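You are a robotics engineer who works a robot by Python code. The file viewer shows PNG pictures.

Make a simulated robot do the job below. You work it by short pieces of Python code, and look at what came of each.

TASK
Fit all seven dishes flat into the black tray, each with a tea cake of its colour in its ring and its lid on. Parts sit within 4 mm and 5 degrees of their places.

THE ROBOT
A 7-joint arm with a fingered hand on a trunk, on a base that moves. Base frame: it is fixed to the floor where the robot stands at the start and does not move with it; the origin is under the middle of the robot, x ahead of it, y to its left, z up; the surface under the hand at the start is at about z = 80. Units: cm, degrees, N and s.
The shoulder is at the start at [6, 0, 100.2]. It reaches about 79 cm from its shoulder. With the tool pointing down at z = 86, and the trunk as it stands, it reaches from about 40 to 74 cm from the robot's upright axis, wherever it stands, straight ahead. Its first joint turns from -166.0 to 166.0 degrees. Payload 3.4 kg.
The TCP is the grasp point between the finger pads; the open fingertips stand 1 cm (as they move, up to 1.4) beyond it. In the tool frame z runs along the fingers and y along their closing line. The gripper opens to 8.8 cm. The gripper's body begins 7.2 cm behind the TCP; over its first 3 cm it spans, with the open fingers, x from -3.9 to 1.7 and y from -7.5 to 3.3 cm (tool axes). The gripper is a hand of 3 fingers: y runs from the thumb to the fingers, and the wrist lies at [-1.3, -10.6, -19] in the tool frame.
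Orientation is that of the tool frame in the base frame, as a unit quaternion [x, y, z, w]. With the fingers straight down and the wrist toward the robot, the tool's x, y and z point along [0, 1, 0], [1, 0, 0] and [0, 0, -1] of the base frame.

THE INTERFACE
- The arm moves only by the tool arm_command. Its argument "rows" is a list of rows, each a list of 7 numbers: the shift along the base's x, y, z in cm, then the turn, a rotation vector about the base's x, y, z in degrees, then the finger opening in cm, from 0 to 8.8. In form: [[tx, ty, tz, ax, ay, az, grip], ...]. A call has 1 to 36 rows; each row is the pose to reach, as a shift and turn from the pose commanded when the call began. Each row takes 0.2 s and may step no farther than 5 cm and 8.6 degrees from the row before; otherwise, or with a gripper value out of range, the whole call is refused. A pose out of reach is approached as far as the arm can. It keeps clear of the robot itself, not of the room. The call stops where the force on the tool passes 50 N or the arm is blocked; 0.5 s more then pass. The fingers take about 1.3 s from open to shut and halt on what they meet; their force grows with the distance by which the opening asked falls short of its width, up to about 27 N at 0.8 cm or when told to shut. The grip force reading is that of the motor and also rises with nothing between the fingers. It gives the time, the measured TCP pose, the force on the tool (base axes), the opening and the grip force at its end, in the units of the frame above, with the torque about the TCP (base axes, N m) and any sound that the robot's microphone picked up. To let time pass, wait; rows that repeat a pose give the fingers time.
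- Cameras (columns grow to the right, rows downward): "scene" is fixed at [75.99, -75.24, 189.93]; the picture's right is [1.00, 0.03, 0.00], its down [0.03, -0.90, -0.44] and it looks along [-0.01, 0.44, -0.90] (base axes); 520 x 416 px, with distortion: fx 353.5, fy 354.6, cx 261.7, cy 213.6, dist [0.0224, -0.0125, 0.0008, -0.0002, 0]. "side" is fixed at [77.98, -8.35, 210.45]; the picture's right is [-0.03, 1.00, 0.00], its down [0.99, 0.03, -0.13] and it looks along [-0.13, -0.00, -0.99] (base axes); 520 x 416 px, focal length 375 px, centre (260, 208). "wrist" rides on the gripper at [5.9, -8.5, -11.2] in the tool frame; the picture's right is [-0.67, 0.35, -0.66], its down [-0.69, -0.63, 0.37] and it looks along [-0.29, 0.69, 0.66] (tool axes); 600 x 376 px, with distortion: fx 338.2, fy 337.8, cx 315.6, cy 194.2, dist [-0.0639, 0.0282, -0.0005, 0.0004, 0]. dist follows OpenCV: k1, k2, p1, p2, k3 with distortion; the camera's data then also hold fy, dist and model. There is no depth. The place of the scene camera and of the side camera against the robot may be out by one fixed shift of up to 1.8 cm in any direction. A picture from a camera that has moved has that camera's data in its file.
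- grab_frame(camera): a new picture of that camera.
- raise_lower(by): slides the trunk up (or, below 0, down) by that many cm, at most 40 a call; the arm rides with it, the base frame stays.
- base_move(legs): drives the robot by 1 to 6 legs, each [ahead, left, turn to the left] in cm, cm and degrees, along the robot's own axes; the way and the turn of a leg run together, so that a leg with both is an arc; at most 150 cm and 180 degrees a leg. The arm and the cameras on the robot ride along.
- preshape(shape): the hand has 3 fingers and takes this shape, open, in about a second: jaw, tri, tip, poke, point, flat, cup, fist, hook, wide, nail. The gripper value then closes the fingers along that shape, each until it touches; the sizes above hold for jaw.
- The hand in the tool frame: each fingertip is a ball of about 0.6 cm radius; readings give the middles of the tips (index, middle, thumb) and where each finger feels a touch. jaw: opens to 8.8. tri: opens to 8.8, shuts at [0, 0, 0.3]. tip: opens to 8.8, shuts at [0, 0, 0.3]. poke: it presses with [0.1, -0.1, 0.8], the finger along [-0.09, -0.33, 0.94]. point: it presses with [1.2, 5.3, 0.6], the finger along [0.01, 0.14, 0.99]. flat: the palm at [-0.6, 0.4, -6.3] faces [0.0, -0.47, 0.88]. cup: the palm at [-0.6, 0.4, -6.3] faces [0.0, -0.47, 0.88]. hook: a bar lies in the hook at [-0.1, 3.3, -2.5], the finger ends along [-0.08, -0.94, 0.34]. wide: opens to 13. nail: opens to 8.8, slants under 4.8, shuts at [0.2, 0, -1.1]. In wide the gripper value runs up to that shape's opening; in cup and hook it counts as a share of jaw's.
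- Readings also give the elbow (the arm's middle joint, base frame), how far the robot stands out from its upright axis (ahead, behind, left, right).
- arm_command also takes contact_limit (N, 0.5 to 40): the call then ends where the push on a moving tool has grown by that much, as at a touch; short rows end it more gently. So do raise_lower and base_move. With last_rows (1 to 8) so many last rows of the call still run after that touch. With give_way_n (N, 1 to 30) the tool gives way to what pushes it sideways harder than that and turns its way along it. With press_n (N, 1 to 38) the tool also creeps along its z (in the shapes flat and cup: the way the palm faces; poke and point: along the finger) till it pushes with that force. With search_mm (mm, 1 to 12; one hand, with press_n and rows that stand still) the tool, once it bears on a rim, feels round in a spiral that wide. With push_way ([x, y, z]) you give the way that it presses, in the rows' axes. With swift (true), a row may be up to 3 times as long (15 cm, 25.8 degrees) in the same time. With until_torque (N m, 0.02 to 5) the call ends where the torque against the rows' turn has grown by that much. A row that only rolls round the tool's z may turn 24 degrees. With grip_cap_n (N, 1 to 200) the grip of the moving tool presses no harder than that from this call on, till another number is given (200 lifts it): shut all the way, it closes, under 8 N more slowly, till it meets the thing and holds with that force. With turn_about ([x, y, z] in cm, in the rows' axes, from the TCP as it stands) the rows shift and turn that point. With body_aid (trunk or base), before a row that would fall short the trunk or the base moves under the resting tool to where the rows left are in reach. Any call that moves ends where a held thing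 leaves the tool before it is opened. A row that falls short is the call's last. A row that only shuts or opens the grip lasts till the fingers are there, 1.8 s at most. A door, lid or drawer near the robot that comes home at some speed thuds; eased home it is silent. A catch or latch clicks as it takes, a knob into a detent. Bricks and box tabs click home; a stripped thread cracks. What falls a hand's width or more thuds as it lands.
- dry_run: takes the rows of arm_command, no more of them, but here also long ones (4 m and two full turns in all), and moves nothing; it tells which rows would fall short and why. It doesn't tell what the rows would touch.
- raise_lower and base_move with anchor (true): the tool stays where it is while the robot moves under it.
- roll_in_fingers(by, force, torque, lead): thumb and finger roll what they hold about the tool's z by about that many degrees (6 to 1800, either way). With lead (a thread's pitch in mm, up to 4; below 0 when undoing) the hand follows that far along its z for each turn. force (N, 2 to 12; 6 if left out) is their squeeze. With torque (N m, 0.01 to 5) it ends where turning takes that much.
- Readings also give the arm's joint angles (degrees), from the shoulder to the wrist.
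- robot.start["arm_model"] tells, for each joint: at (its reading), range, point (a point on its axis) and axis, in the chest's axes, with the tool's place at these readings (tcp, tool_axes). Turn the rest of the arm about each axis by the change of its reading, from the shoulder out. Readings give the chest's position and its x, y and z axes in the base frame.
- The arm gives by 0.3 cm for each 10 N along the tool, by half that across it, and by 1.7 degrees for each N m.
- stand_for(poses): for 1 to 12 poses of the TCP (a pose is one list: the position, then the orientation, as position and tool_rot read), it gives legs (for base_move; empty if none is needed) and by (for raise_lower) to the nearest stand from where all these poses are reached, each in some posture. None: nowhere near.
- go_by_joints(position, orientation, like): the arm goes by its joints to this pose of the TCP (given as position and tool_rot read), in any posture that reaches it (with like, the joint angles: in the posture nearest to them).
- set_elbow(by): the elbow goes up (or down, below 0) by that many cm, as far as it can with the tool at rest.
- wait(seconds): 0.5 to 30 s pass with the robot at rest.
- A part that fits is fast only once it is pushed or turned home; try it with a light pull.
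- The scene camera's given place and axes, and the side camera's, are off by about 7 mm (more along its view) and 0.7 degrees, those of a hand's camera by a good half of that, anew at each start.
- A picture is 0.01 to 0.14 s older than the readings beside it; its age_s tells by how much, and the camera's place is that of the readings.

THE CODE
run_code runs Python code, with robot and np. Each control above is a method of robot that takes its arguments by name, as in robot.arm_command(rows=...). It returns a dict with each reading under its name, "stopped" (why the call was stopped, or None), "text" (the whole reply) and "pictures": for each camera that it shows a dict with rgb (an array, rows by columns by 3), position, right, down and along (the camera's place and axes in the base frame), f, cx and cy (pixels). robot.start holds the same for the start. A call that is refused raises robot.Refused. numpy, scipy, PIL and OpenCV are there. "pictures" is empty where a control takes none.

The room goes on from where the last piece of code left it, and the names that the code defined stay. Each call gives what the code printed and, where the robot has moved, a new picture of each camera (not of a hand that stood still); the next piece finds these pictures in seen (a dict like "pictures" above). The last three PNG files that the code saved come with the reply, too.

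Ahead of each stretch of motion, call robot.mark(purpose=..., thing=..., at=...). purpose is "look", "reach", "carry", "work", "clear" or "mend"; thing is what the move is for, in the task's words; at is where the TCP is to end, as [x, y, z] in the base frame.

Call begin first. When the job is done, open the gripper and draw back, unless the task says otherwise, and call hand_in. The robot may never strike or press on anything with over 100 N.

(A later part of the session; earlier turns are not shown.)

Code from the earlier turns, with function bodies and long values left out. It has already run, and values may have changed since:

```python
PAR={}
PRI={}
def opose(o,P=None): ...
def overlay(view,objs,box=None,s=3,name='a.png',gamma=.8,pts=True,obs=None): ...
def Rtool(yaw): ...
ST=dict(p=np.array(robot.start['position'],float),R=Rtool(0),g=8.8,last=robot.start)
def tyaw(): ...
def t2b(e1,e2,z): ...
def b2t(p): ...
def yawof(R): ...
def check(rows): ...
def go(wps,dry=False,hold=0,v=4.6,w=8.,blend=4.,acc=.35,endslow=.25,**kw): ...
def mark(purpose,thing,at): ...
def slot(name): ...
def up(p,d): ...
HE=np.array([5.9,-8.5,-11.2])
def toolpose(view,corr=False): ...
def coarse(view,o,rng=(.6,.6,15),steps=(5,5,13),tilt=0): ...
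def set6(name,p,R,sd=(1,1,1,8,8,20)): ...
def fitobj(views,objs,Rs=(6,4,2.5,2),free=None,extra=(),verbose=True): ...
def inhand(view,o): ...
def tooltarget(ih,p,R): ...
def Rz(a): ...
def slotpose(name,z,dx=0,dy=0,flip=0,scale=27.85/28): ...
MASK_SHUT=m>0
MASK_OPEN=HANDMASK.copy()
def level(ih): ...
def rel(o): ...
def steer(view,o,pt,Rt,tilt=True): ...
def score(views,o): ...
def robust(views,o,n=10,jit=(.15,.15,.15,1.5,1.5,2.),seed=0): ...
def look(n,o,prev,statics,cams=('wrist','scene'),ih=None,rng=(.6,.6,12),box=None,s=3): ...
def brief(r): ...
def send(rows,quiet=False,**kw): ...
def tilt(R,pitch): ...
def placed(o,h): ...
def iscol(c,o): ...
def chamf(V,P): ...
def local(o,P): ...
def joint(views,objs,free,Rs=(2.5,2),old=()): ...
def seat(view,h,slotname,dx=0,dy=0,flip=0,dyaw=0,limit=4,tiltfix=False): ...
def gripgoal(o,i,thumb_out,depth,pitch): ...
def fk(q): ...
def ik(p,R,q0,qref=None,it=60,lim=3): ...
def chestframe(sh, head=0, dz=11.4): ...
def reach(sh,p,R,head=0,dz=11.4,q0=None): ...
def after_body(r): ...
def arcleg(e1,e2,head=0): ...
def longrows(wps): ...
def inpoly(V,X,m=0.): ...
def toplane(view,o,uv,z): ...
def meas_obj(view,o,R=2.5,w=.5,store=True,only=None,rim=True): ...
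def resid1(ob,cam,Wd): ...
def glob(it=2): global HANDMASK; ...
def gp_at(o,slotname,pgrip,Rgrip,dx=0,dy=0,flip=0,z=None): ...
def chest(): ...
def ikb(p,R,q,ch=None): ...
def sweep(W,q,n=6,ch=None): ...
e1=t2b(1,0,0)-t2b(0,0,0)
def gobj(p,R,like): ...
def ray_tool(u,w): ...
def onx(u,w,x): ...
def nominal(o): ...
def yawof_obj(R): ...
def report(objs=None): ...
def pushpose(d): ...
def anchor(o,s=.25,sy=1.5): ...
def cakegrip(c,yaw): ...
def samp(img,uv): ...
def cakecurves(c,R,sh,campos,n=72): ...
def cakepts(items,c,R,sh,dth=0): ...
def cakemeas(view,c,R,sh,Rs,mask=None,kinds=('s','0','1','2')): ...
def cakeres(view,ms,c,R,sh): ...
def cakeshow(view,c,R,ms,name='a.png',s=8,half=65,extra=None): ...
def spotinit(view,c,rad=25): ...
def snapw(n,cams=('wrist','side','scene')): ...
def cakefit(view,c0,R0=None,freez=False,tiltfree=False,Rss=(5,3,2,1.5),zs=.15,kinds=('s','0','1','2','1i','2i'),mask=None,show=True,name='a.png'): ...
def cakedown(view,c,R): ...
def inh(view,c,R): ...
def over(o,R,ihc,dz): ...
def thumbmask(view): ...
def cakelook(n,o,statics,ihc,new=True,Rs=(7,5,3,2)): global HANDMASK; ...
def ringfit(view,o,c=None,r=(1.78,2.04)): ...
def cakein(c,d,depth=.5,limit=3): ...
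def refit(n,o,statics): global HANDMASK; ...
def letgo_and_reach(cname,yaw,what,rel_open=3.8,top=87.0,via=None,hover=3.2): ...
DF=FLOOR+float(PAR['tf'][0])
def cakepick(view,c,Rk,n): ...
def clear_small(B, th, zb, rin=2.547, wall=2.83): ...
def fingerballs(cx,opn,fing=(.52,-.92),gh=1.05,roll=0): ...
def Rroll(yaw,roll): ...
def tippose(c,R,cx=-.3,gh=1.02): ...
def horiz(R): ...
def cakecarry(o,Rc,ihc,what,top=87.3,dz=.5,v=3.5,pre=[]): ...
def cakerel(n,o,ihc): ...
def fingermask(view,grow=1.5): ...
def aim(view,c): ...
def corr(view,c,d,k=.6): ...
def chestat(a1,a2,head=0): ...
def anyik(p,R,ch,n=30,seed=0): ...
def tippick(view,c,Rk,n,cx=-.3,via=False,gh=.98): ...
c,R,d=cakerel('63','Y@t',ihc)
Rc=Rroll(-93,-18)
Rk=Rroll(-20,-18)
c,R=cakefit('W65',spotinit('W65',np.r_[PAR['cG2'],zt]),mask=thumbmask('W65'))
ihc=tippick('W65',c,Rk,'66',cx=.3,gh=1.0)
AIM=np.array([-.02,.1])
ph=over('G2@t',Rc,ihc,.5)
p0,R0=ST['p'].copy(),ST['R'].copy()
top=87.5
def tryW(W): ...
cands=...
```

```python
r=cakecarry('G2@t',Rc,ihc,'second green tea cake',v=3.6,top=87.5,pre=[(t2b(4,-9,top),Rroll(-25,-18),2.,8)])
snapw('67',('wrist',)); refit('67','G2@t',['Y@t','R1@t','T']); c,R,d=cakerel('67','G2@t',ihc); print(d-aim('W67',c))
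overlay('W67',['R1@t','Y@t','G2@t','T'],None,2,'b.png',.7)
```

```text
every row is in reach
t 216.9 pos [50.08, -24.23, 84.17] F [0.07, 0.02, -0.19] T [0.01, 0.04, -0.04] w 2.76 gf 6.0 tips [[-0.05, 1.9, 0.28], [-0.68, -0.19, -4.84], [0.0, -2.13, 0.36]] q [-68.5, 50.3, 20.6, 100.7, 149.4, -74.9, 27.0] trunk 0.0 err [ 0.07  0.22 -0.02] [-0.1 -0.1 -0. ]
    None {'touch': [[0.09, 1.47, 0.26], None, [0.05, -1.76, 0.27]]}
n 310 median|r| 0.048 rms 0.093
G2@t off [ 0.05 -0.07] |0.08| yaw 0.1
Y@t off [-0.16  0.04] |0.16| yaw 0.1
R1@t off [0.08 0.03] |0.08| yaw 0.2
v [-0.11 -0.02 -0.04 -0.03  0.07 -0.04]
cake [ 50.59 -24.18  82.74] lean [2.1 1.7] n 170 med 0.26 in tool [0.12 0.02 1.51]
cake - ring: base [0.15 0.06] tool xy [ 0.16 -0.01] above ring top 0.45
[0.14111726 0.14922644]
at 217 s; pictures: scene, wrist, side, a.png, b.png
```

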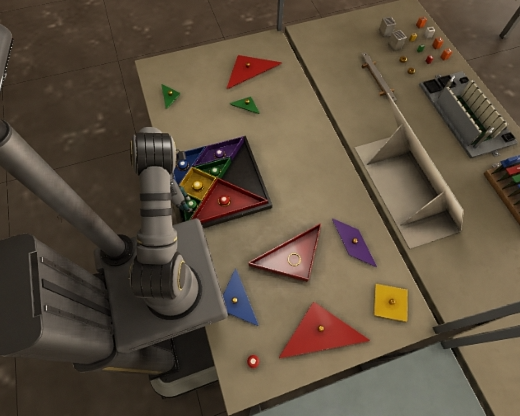

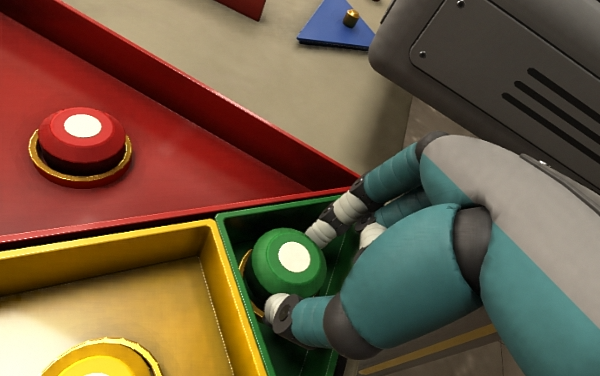

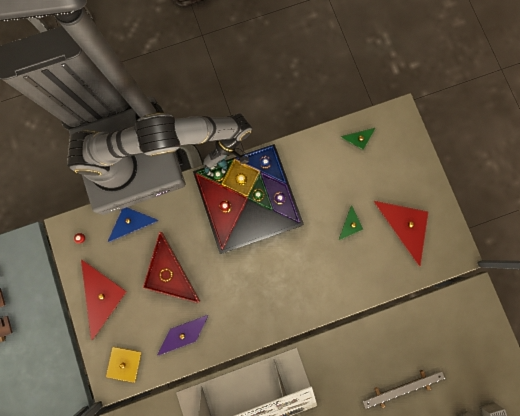

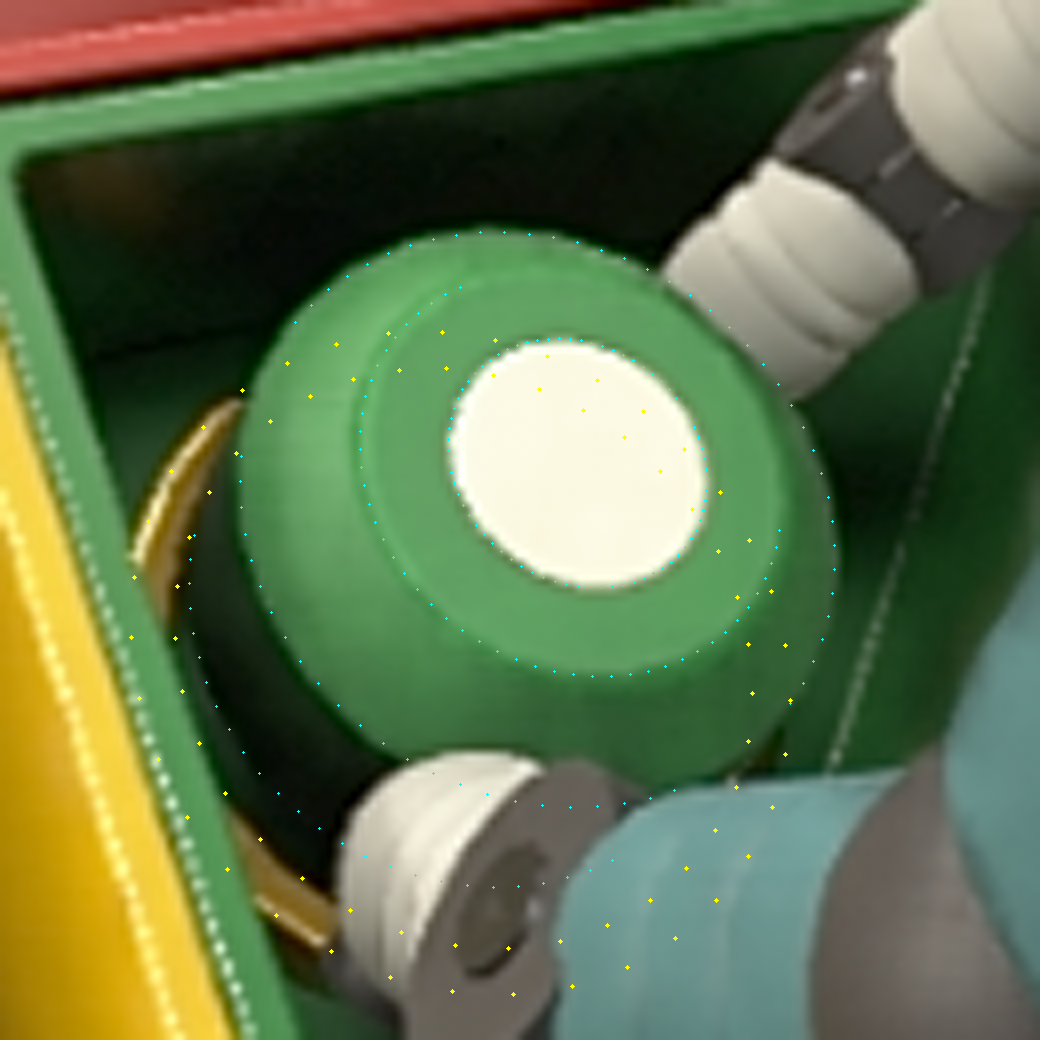

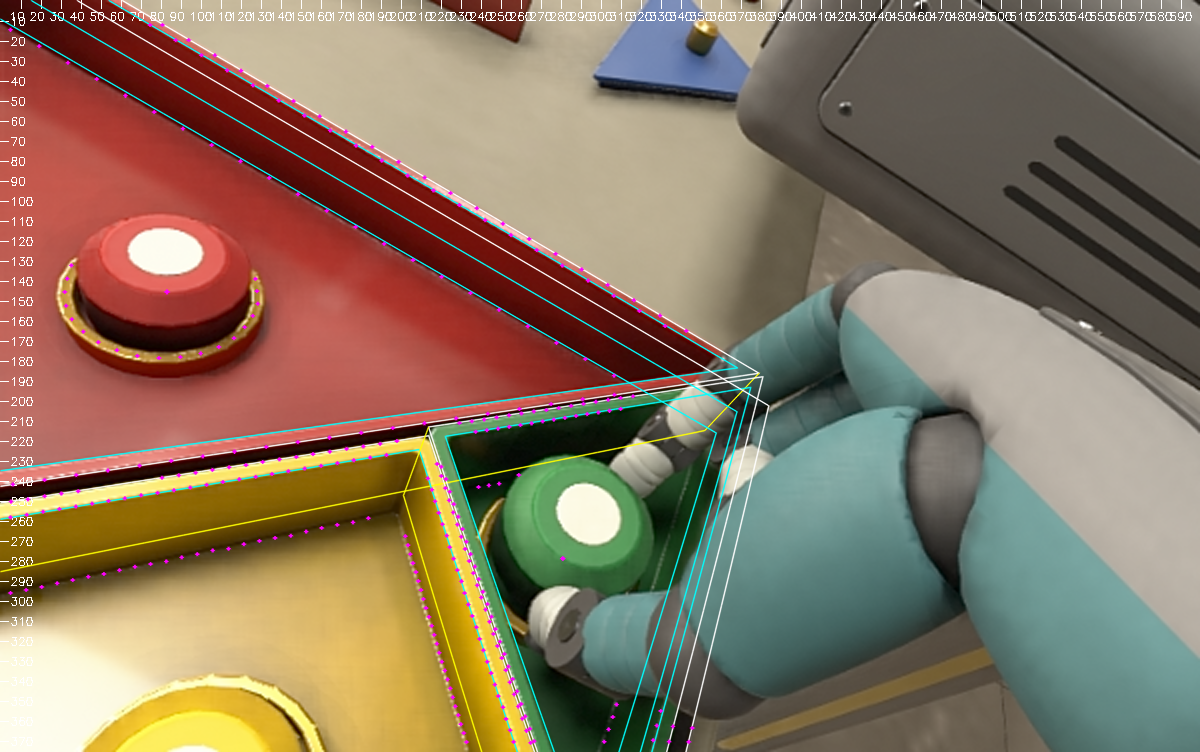

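```python
dd=corr('W67',c,d,.5); print(dd)
r=cakein(c,dd,depth=.42)
snapw('68',('wrist',)); refit('68','G2@t',['Y@t','R1@t','T']); c,R,d=cakerel('68','G2@t',ihc); print(d-aim('W68',c))
```

```text
[0.10408919 0.04075282]
t 218.6 pos [50.0, -24.47, 83.28] F [0.3, -1.2, -0.2] T [0.03, 0.03, 0.0] w 2.76 gf 6.0 tips [[-0.05, 1.9, 0.28], [-0.68, -0.19, -4.84], [0.0, -2.13, 0.36]] q [-68.8, 51.9, 20.4, 100.3, 148.9, -74.0, 27.6] trunk 0.0 err [ 0.1   0.02 -0.03] [-0.  -0.2 -0. ]
    None {'touch': [[0.13, 1.5, 0.28], None, [0.12, -1.67, 0.33]]}
n 316 median|r| 0.046 rms 0.092
G2@t off [ 0.06 -0.07] |0.09| yaw 0.1
Y@t off [-0.16  0.04] |0.16| yaw 0.1
R1@t off [0.08 0.03] |0.08| yaw 0.3
v [-0.01  0.05  0.05 -0.    0.05 -0.04]
cake [ 50.58 -24.3   81.76] lean [1.8 1.6] n 167 med 0.25 in tool [0.13 0.02 1.51]
cake - ring: base [ 0.13 -0.06] tool xy [0.11 0.1 ] above ring top -0.53
[0.12319682 0.02648067]
at 219 s; pictures: scene, wrist, side, a.png
```

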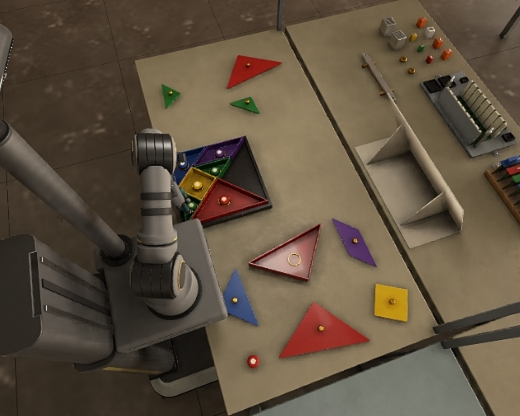

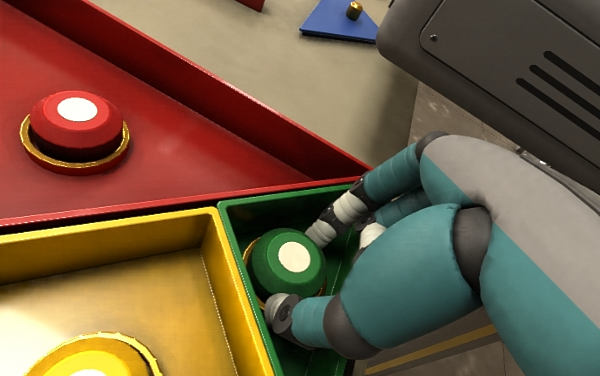

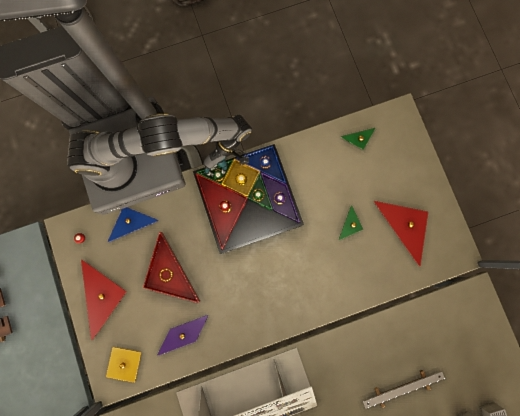

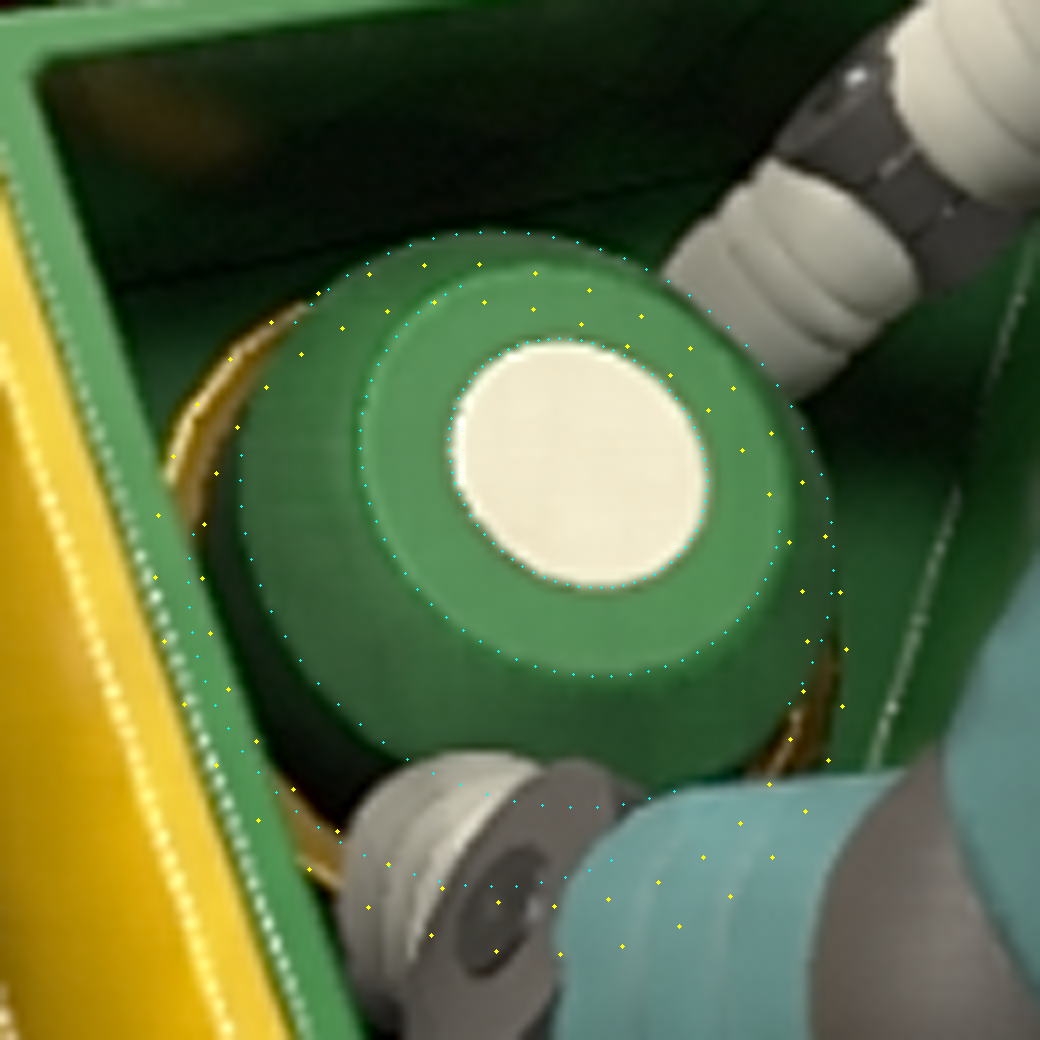

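```python
print(rel('R2'))
for o in ['R1']:
    for dep in (.85,1.0):
        pg_,Rg_=gripgoal(o,1,False,dep,-18); print(dep,pg_.round(2))
pg,Rg=gripgoal('R2',1,False,.85,-18); print(b2t(pg[:2]),pg[2],yawof(Rg)-tyaw())
ps,Rs_=gp_at('R2','La',pg,Rg); print(b2t(ps[:2]),ps[2],yawof(Rs_)-tyaw())
ch=chest()
o=anyik(up(pg,6),Rg,ch,24); print(o[:10])
qe=ikb(up(pg,6),Rg,[-10,40,0,100,0,30,-90])[0]
sweep([(up(pg,6),Rg),(pg,Rg),(up(pg,6),Rg),(up(ps,5)+4*e1,Rz(5)@Rs_),(ps,Rz(12)@Rs_)],qe)
qn=np.array(ST['last']['joint angles']); qs=ikb(up(ST['p'],8)+3*e1,ST['R'],qn)[0]; print(qs.round())
CP,CA=ch
for t in np.linspace(0,1,11):
    o=fk(qs+(qe-qs)*t); p=CP+CA@o[0]; R=CA@o[1]
    print(round(t,1),b2t(p[:2]).round(1),p[2].round(1),'z axis',R[:,2].round(2),'cam z',(p+R@HE)[2].round(1))
```

```text
('tray xy', array([ 15.83, -34.63]), 'z', np.float64(80.08), 'yaw', np.float64(-78.3), 'lean(e1,e2)', array([0., 0.]), 'low z', array([80.08, 80.08, 80.08]))
0.85 [79.54 19.91 82.64]
1.0 [79.54 19.91 82.49]
[ 14.66150887 -28.99517924] 82.63766636441518 101.69911043585591
[ 1.39105430e+01 -4.66716564e-15] 83.85766636441518 -1.4210854715202004e-14
[(34, [55, 72, 77, 113, 118, -60, 126]), (34, [39, 44, 52, 113, -21, 41, -80]), (34, [35, 40, 47, 113, -14, 40, -86]), (34, [21, 34, 30, 113, 5, 40, -100]), (34, [14, 32, 22, 113, 11, 40, -105]), (34, [14, 32, 22, 113, 11, 40, -105]), (34, [10, 31, 18, 113, 15, 40, -108]), (34, [3, 30, 9, 113, 22, 42, -113]), (34, [2, 30, 8, 113, 23, 42, -114]), (34, [-1, 30, 4, 113, 25, 42, -116])]
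[   7.   31.   14.  113.   18.   41. -111.] 0.0
[   7.   41.   14.  111.   19.   33. -114.] 0.0
[   7.   31.   14.  113.   18.   41. -111.] 0.0
[-67.  55. -34.  77.  22.  41.  30.] 0.0
[-69.  55. -29.  86.  22.  30.  25.] 0.0
[-64.  39.  22. 104. 151. -82.  20.]
0.0 [-8.6 -7.1] 91.3 z axis [ 0.29  0.1  -0.95] cam z 103.8
0.1 [-1.2 -3.9] 90.1 z axis [ 0.19  0.28 -0.94] cam z 103.6
0.2 [ 5.5 -1.6] 90.1 z axis [ 0.08  0.4  -0.92] cam z 104.1
0.3 [11.  -0.4] 90.7 z axis [-0.03  0.43 -0.9 ] cam z 104.6
0.4 [15.1 -0.4] 91.4 z axis [-0.1   0.39 -0.91] cam z 104.8
0.5 [17.9 -1.9] 91.7 z axis [-0.13  0.3  -0.94] cam z 104.4
0.6 [19.4 -4.8] 91.5 z axis [-0.11  0.17 -0.98] cam z 103.4
0.7 [19.7 -9.1] 90.9 z axis [-0.05  0.04 -1.  ] cam z 102.3
0.8 [ 19.  -14.7] 89.9 z axis [ 0.03 -0.09 -1.  ] cam z 101.5
0.9 [ 17.3 -21.4] 89.1 z axis [ 0.11 -0.19 -0.98] cam z 101.3
1.0 [ 14.7 -29. ] 88.6 z axis [ 0.17 -0.26 -0.95] cam z 101.9
at 219 s; pictures: none, as the robot has not moved
```

```python
p0,R0=ST['p'].copy(),ST['R'].copy()
mark('clear','second green tea cake',up(p0,7))
r=send([[0,0,0,0,0,0,3.4]])
snapw('69',('wrist',)); PAR['v_W69'][:]=PAR['v_W68']; p=opose('G2@t')[0]
cc,RR=cakefit('W69',spotinit('W69',np.r_[p[:2],DF],10),mask=thumbmask('W69'),kinds=('s','1i','2i','1','2'),name='c.png',tiltfree=True); print('seated offset',(cc[:2]-p[:2]-aim('W69',cc)).round(2))
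r=go([(up(p0,3.5),R0,3.4,1.2),(up(p0,7.5)+3*e1,R0,3.4)],v=3.5)
snapw('70',('wrist',))
mark('reach','second large red dish',pg)
r=gobj(up(pg,5.5),Rg,qe)
r=robot.preshape(shape='jaw'); ST['last']=r; ST['g']=8.8; brief(r)
HANDMASK=MASK_OPEN
snapw('71'); HANDMASK=((MASK_OPEN>0)|fingermask('W71')).astype(MASK_OPEN.dtype)
fitobj(['W71'],['R2','T'],(8,5,3,2),free=['v_W71']); print(PAR['v_W71'].round(2))
overlay('W71',['R2','T','R1@t','G1@t','P@t'],None,3,'a.png',.7)
```

```text
t 220.0 pos [50.01, -24.46, 83.29] F [-0.03, -0.18, 0.07] T [0.02, 0.0, 0.04] w 3.22 gf 0.1 tips [[-0.02, 2.13, 0.26], [-0.68, -0.33, -4.15], [-0.02, -2.38, 0.32]] q [-68.8, 51.8, 20.4, 100.3, 148.9, -73.9, 27.6] trunk 0.0 err [ 0.11  0.03 -0.02] [-0.1 -0.1 -0. ]
cake [ 50.58 -24.34  81.62] lean [-0.   1.6] n 171 med 0.26 in tool [0.06 0.06 1.65]
seated offset [ 0.12 -0.01]
t 221.4 pos [52.38, -23.34, 90.82] F [0.4, -0.9, -0.1] T [-0.02, 0.01, 0.04] w 3.27 gf 0.1 tips [[-0.06, 2.21, 0.26], [-0.69, -0.29, -3.95], [-0.02, -2.38, 0.32]] q [-63.1, 39.9, 22.8, 103.0, 150.7, -81.7, 20.9] trunk 0.0 err [-0.32  0.07  0.01] [-0.1 -0.1 -0. ]
t 224.8 pos [82.39, -35.4, 88.18] F [1.5, 0.3, 0.8] T [0.01, 0.01, 0.01] w 3.28 gf 0.0 tips [[-0.06, 2.21, 0.26], [-0.69, -0.29, -3.95], [-0.02, -2.38, 0.32]] q [7.9, 31.8, 14.8, 112.3, 17.7, 40.4, -110.4] trunk 0.0 err [0.11 0.12 0.04] [0.2 0.2 0. ]
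t 225.8 pos [82.38, -35.39, 88.18] F [-0.7, -0.4, 0.2] T [-0.01, -0.02, 0.0] w 7.85 gf 0.0 tips [[0.5, 4.79, 0.28], [-1.05, 4.46, 0.29], [0.0, -4.93, 0.14]] q [7.8, 31.8, 14.8, 112.3, 17.8, 40.4, -110.3] trunk 0.0 err [0.1  0.13 0.04] [0.2 0.2 0. ]
n 181 median|r| 0.099 rms 0.137
[ 0.1   0.49  0.04 -0.18  0.    0.37]
at 226 s; pictures: scene, wrist, side, c.png, a.png
```

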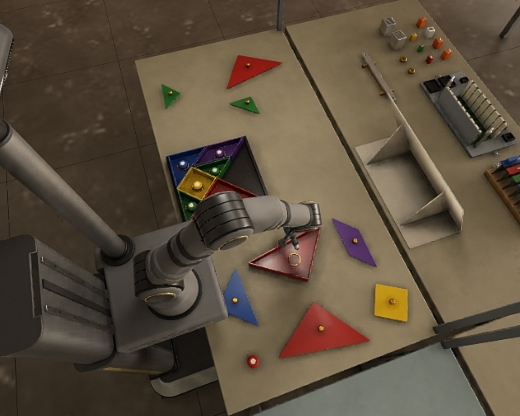

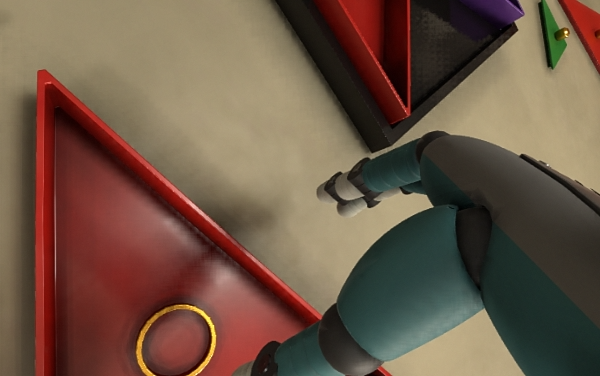

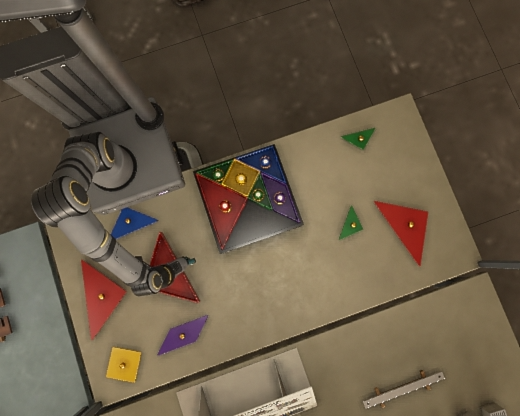

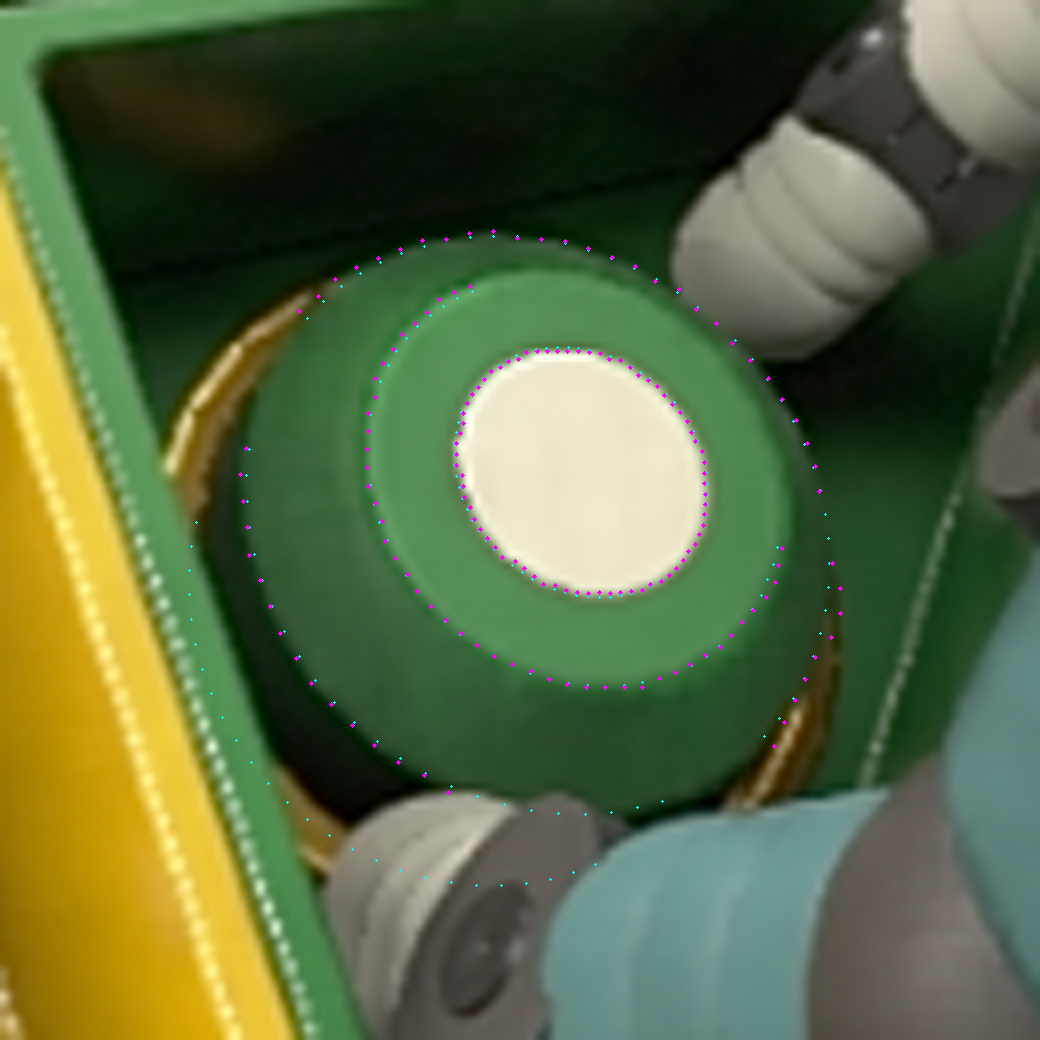

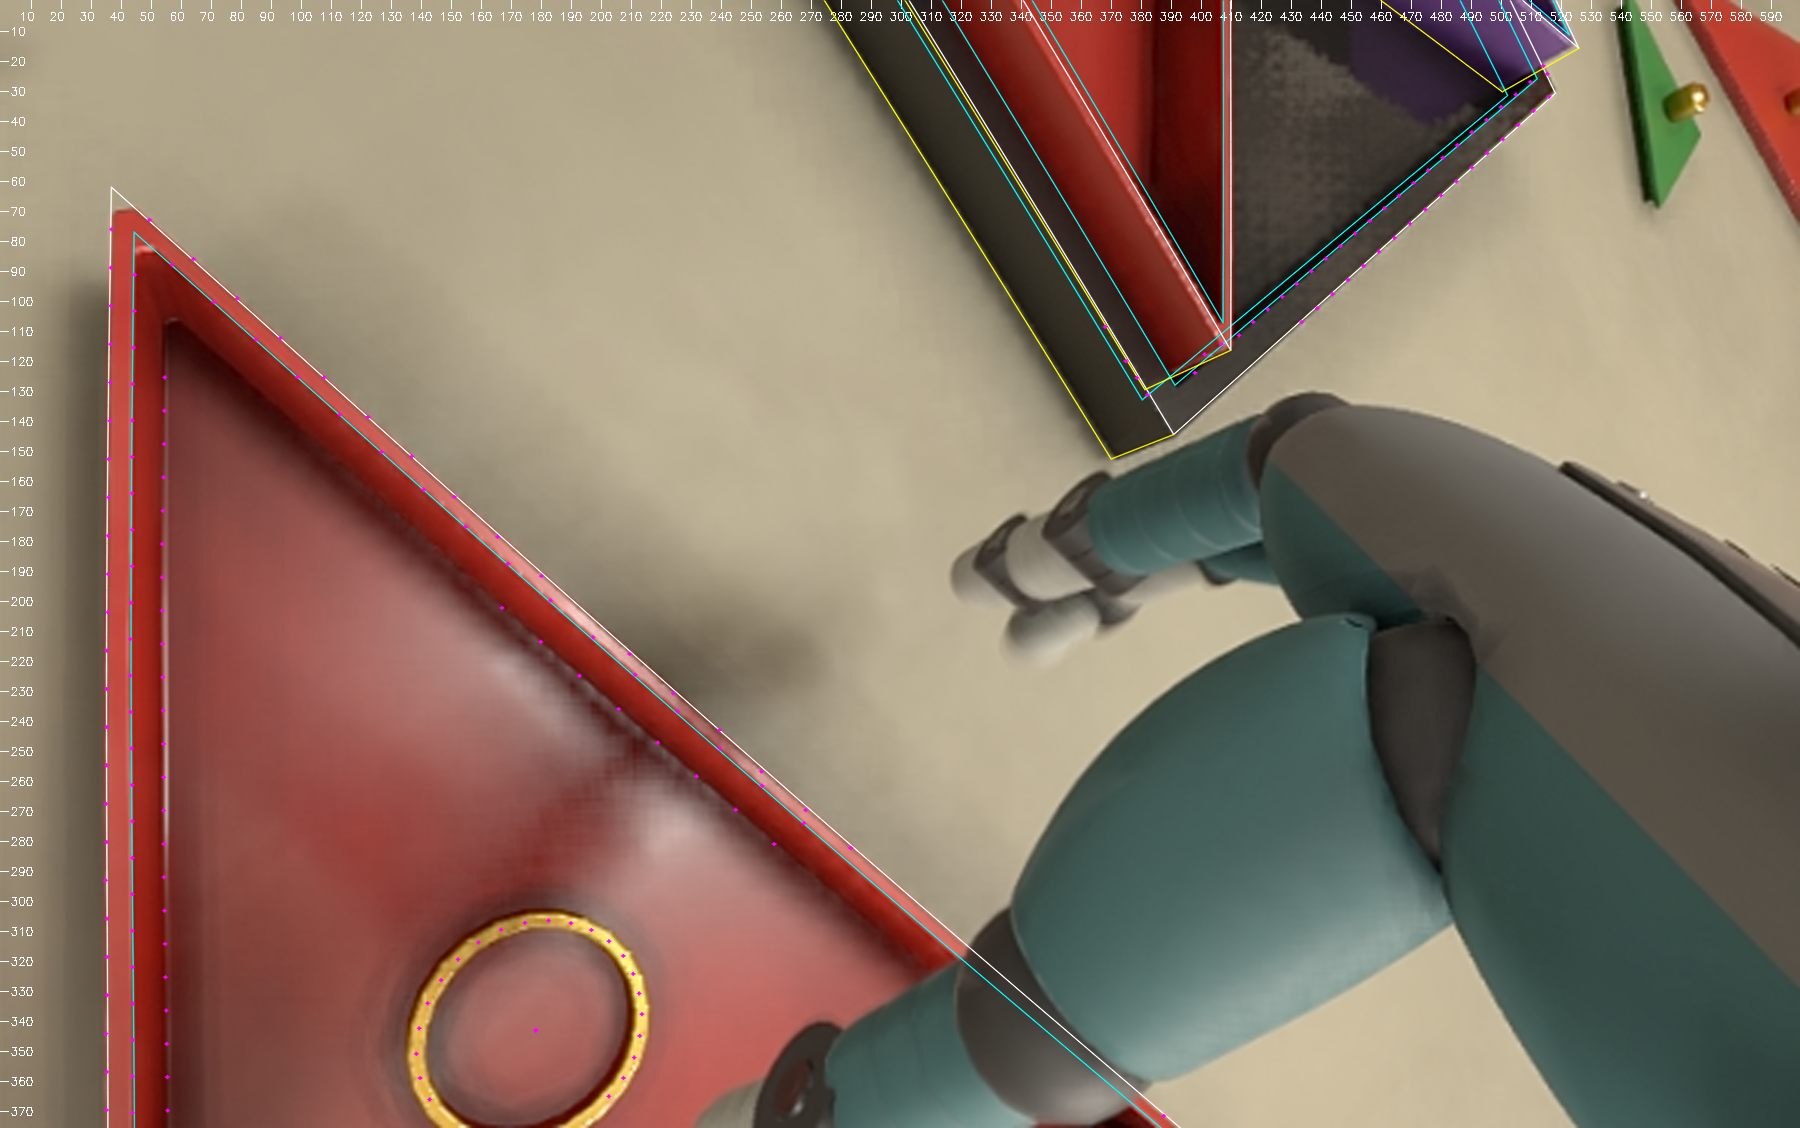

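```python
PAR['v_W71'][:]=0; old=PAR['R2'].copy(); PRI['R2']=(old.copy(),np.array([.4,.4,1.]))
fitobj(['W71'],['R2','T','R1@t'],(8,5,3,2),free=['v_W71','R2']); print(PAR['v_W71'].round(2),(PAR['R2']-old).round(2))
pg,Rg=gripgoal('R2',1,False,.85,-18)
err=np.array(ST['last']['position'])-ST['p']; off=toolpose('W71',True)[0]-ST['p']; print('seen-cmd',off.round(2),'err',err.round(2))
pc=pg-(off-.6*err)*[1,1,.5]
r=go([(up(pc,2.6),Rg,2.4,.5),(pc,Rg,2.4)],v=1.2,contact_limit=6,grip_cap_n=200)
assert not r['stopped']
r=send([[0,0,0,0,0,0,0]]*2)
HANDMASK=MASK_SHUT
snapw('72',('wrist',)); set6('R2@h72',*opose('R2')); coarse('W72','R2@h72',(.5,.5,14),(5,5,11)); robust(['W72'],'R2@h72',4); print(rel('R2@h72'),rel('R2'))
def ihinfo(ih):
    Rl=Rtool(0)@ih[1]; print('in hand',ih[0].round(2),'yaw',np.degrees(np.arctan2(Rl[1,0]-Rl[0,1],Rl[0,0]+Rl[1,1])).round(1),'lean',np.degrees(Rl[:2,2]).round(1))
ih=inhand('W72','R2@h72'); ihinfo(ih)
overlay('W72',['R2@h72'],None,2,'a.png',.7)
```

```text
n 242 median|r| 0.11 rms 0.227
[ 0.04  0.13  0.03  0.15  0.02 -0.05] [-0.35 -0.07 -0.66]
seen-cmd [ 0.13 -0.01 -0.04] err [0.1  0.13 0.04]
t 231.2 pos [81.94, -35.54, 82.76] F [-0.4, 0.5, 0.1] T [0.01, -0.01, 0.02] w 2.3 gf 0.0 tips [[0.47, 1.86, 0.27], [-0.97, 1.83, 0.31], [-0.12, -1.8, 0.19]] q [7.9, 40.8, 15.0, 111.4, 17.6, 32.4, -112.3] trunk 0.0 err [ 0.03 -0.07  0.09] [0.1 0.2 0.1]
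t 233.0 pos [81.93, -35.54, 82.73] F [-0.06, 0.12, 0.01] T [0.08, 0.03, 0.04] w 0.0 gf 26.3 tips [[0.49, 0.33, 0.28], [-1.11, 0.38, 0.19], [0.02, -0.7, 0.18]] q [8.1, 40.9, 15.1, 111.4, 17.7, 32.5, -112.5] trunk 0.0 err [ 0.02 -0.07  0.06] [0.2 0.1 0.1]
    None {'touch': [[0.46, 0.03, 0.41], [-1.19, 0.09, 0.64], [-0.01, -0.4, 0.02]]}
R2@h72 scores [69, 69, 69, 69]
('tray xy', array([ 15.67, -34.8 ]), 'z', np.float64(80.46), 'yaw', np.float64(-77.6), 'lean(e1,e2)', array([-0.8,  3.7]), 'low z', array([80.99, 80.07, 80.08])) ('tray xy', array([ 15.47, -34.57]), 'z', np.float64(80.08), 'yaw', np.float64(-79.0), 'lean(e1,e2)', array([0., 0.]), 'low z', array([80.08, 80.08, 80.08]))
in hand [-0.16 -4.99  3.87] yaw -178.9 lean [-13.8   0.2]
at 233 s; pictures: scene, wrist, side, a.png
```

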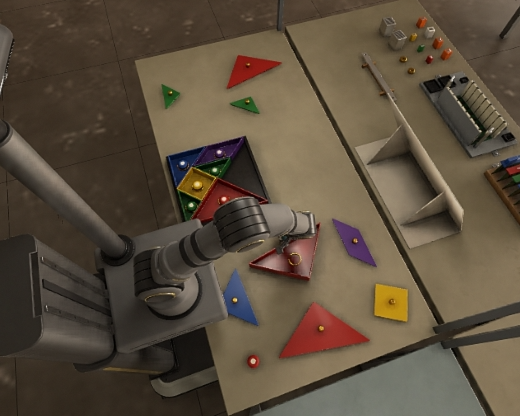

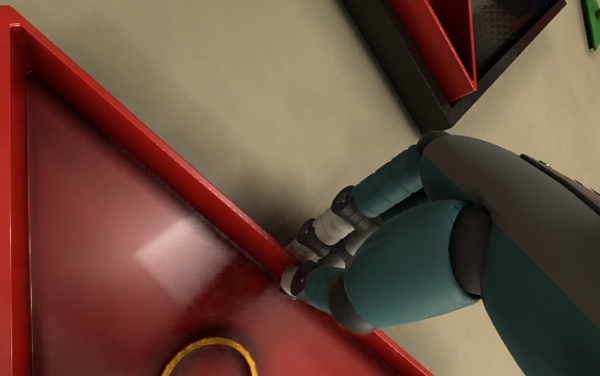

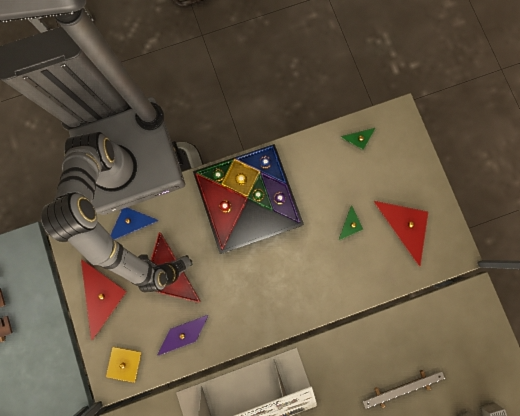

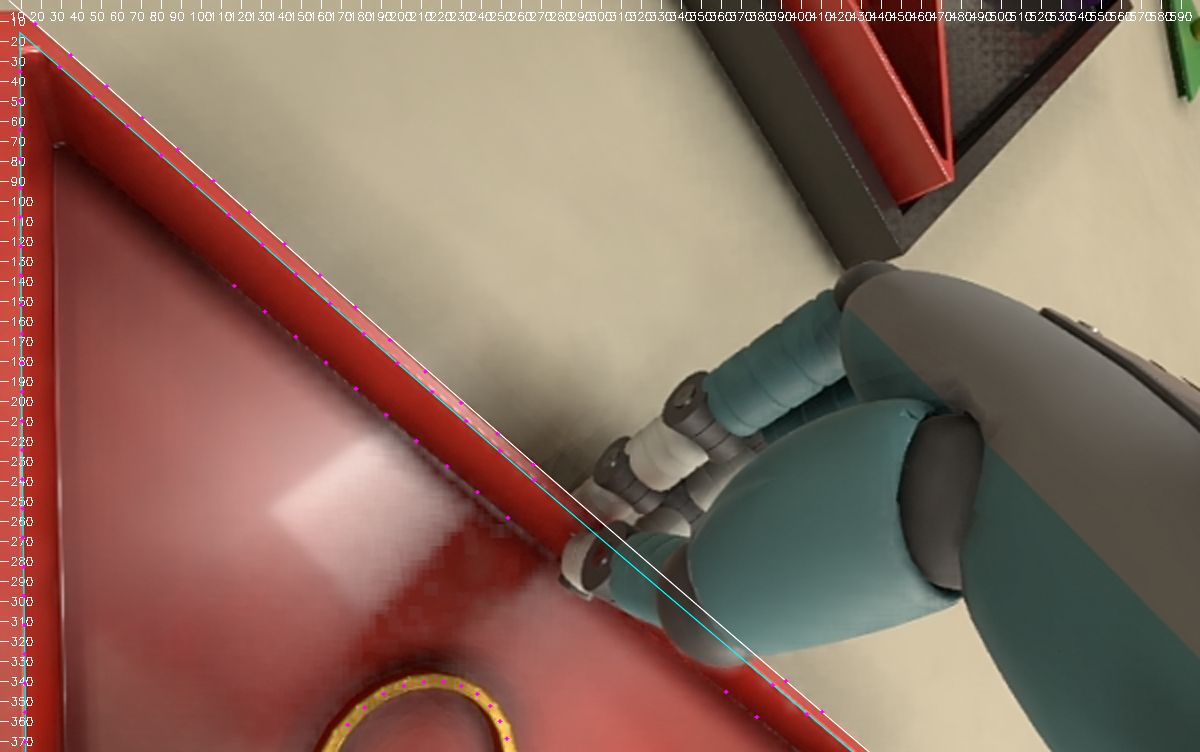

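```python
ihx=(ih[0],ih[1]); 
ihp=inhand('W27','R1@h27')   # how the first large dish hung
pt,Rt=slotpose('La',84.1,6,0)
ph,Rh=tooltarget(ihp,pt,Rt); print(b2t(ph[:2]),ph[2],yawof(Rh)-tyaw())
p0,R0=ST['p'].copy(),ST['R'].copy()
W=[(up(p0,6.5),R0,0,3),(np.r_[ph[:2],p0[2]+6.5]+.5*e1,Rh,0,2),(ph,Rh,0)]
go(W,dry=True,v=2.5,w=4.5)
mark('carry','second large red dish',ph)
r=go(W,v=2.5,w=4.5,hold=2)
h=look('73','R2','72',['T','P@t','G1@t'],cams=('wrist','scene','side'),rng=(.6,.6,18))
```

```text
[19.86993735  0.20556343] 86.54905103621303 5.579606909907575
27 every row is in reach
t 239.1 pos [76.68, -6.5, 86.57] F [-0.15, -0.01, -1.76] T [0.05, -0.06, -0.04] w 0.0 gf 26.9 tips [[0.45, 0.28, 0.28], [-0.94, 0.44, 0.07], [0.02, -0.7, 0.18]] q [-62.8, 59.5, -30.9, 71.8, 20.3, 38.8, 29.8] trunk 0.0 err [ 0.04 -0.1   0.02] [-0.3 -0.3  0.3]
    None {'touch': [[0.5, -0.07, 0.37], [-1.24, -0.02, 0.52], [0.02, -0.4, 0.04]]}
no edges
v_W73 [0. 0. 0. 0. 0. 0.] 
R2@h73 scores [112, 112, 112, 112, 112]
tray xy [13.96 -0.71] z 84.37 yaw -173.1 lean(e1,e2) [4.3 0.7] low z [84.99 83.96 83.9 ]
in hand [-0.19 -5.08  3.78] yaw -178.7 lean(y,x) [-12.5   0.4]  tcp seen-cmd [ 0.06 -0.14 -0.05]
at 239 s; pictures: scene, wrist, side, a.png
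```

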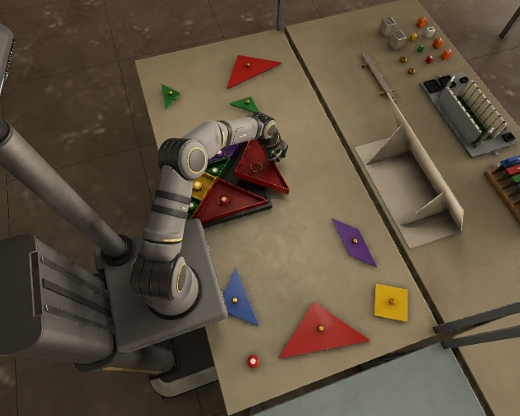

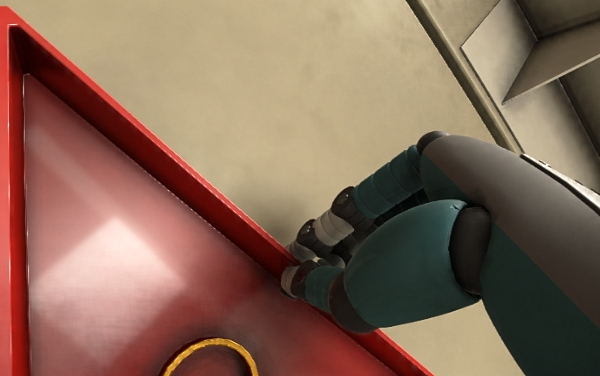

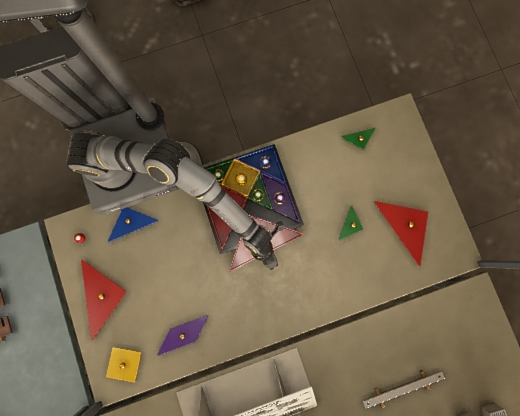

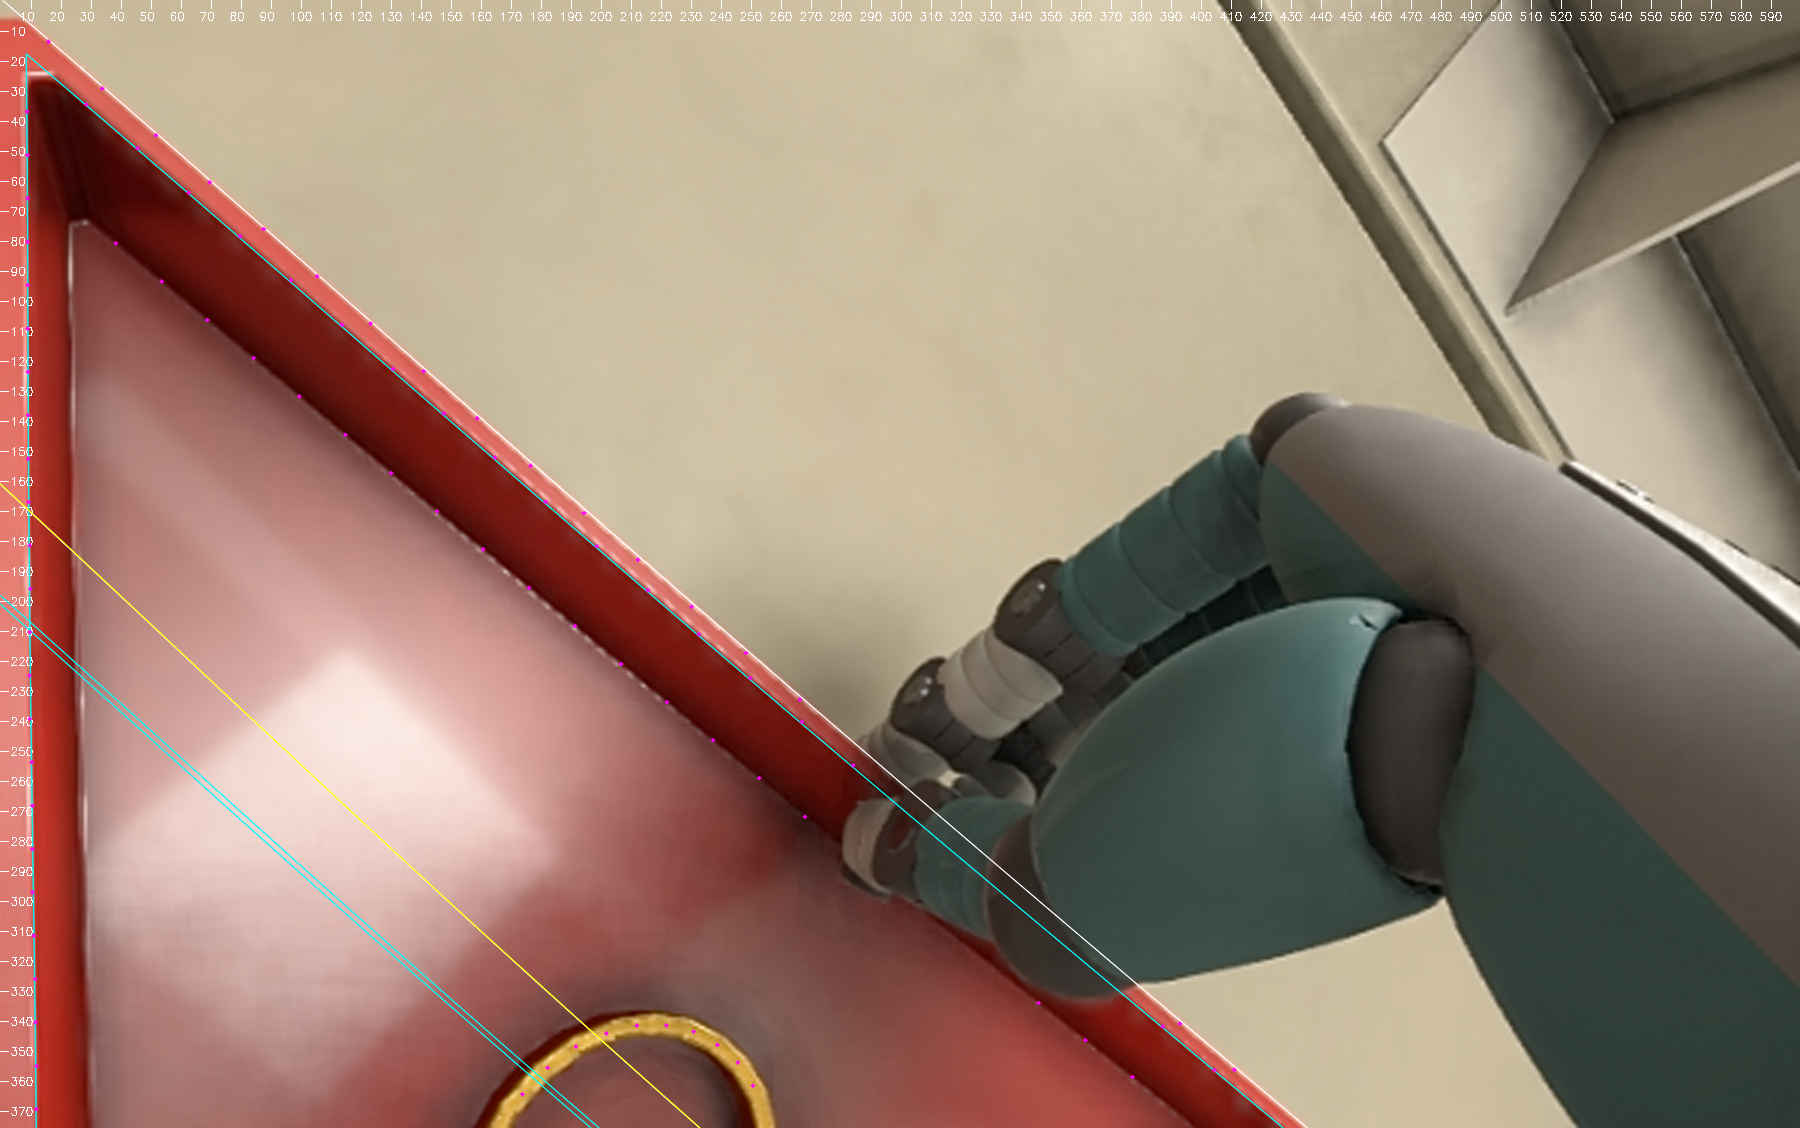

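```python
pt,Rt=slotpose('La',83.0,0.8,0)
p1,R1_=steer('W73','R2@h73',pt,Rt,tilt=True)
p0=ST['p'].copy(); print((p1-p0).round(2))
W=[(p1+2*e1+[0,0,.15],R1_,0,1),(p1,R1_,0)]
mark('carry','second large red dish',p1)
r=go(W,v=1.0,w=2,hold=2,contact_limit=5)
h=look('74','R2','73',['T'],cams=('wrist','scene','side'),rng=(.4,.4,8))
objs=[h,'T','Y@t','G1@t','P@t','R1@t']
overlay('C74',objs,(170,120,300,240),8,'b.png',.7)
overlay('S74',objs,(190,145,320,275),8,'c.png',.7)
```

```text
[-4.79 -1.87 -0.92]
t 242.1 pos [71.89, -8.22, 85.71] F [0.12, -0.46, -2.22] T [0.03, -0.09, -0.04] w 0.0 gf 27.1 tips [[0.45, 0.28, 0.28], [-0.94, 0.44, 0.07], [0.02, -0.7, 0.18]] q [-77.1, 55.6, -37.3, 87.4, 19.4, 30.6, 43.8] trunk 0.0 err [0.04 0.04 0.08] [-0.   0.2 -0. ]
    None {'touch': [[0.54, -0.01, 0.38], [-1.2, 0.05, 0.42], [0.0, -0.42, 0.18]]}
no edges
v_W74 [0. 0. 0. 0. 0. 0.] 
R2@h74 scores [105, 105, 105, 94, 94]
tray xy [8.88 0.17] z 83.1 yaw -179.9 lean(e1,e2) [ 1.  -0.5] low z [83.24 82.9  83.11]
in hand [-0.17 -5.09  3.78] yaw -178.4 lean(y,x) [-11.8   0.3]  tcp seen-cmd [-0.04 -0.05  0.02]
at 242 s; pictures: scene, wrist, side, a.png, b.png, c.png
```

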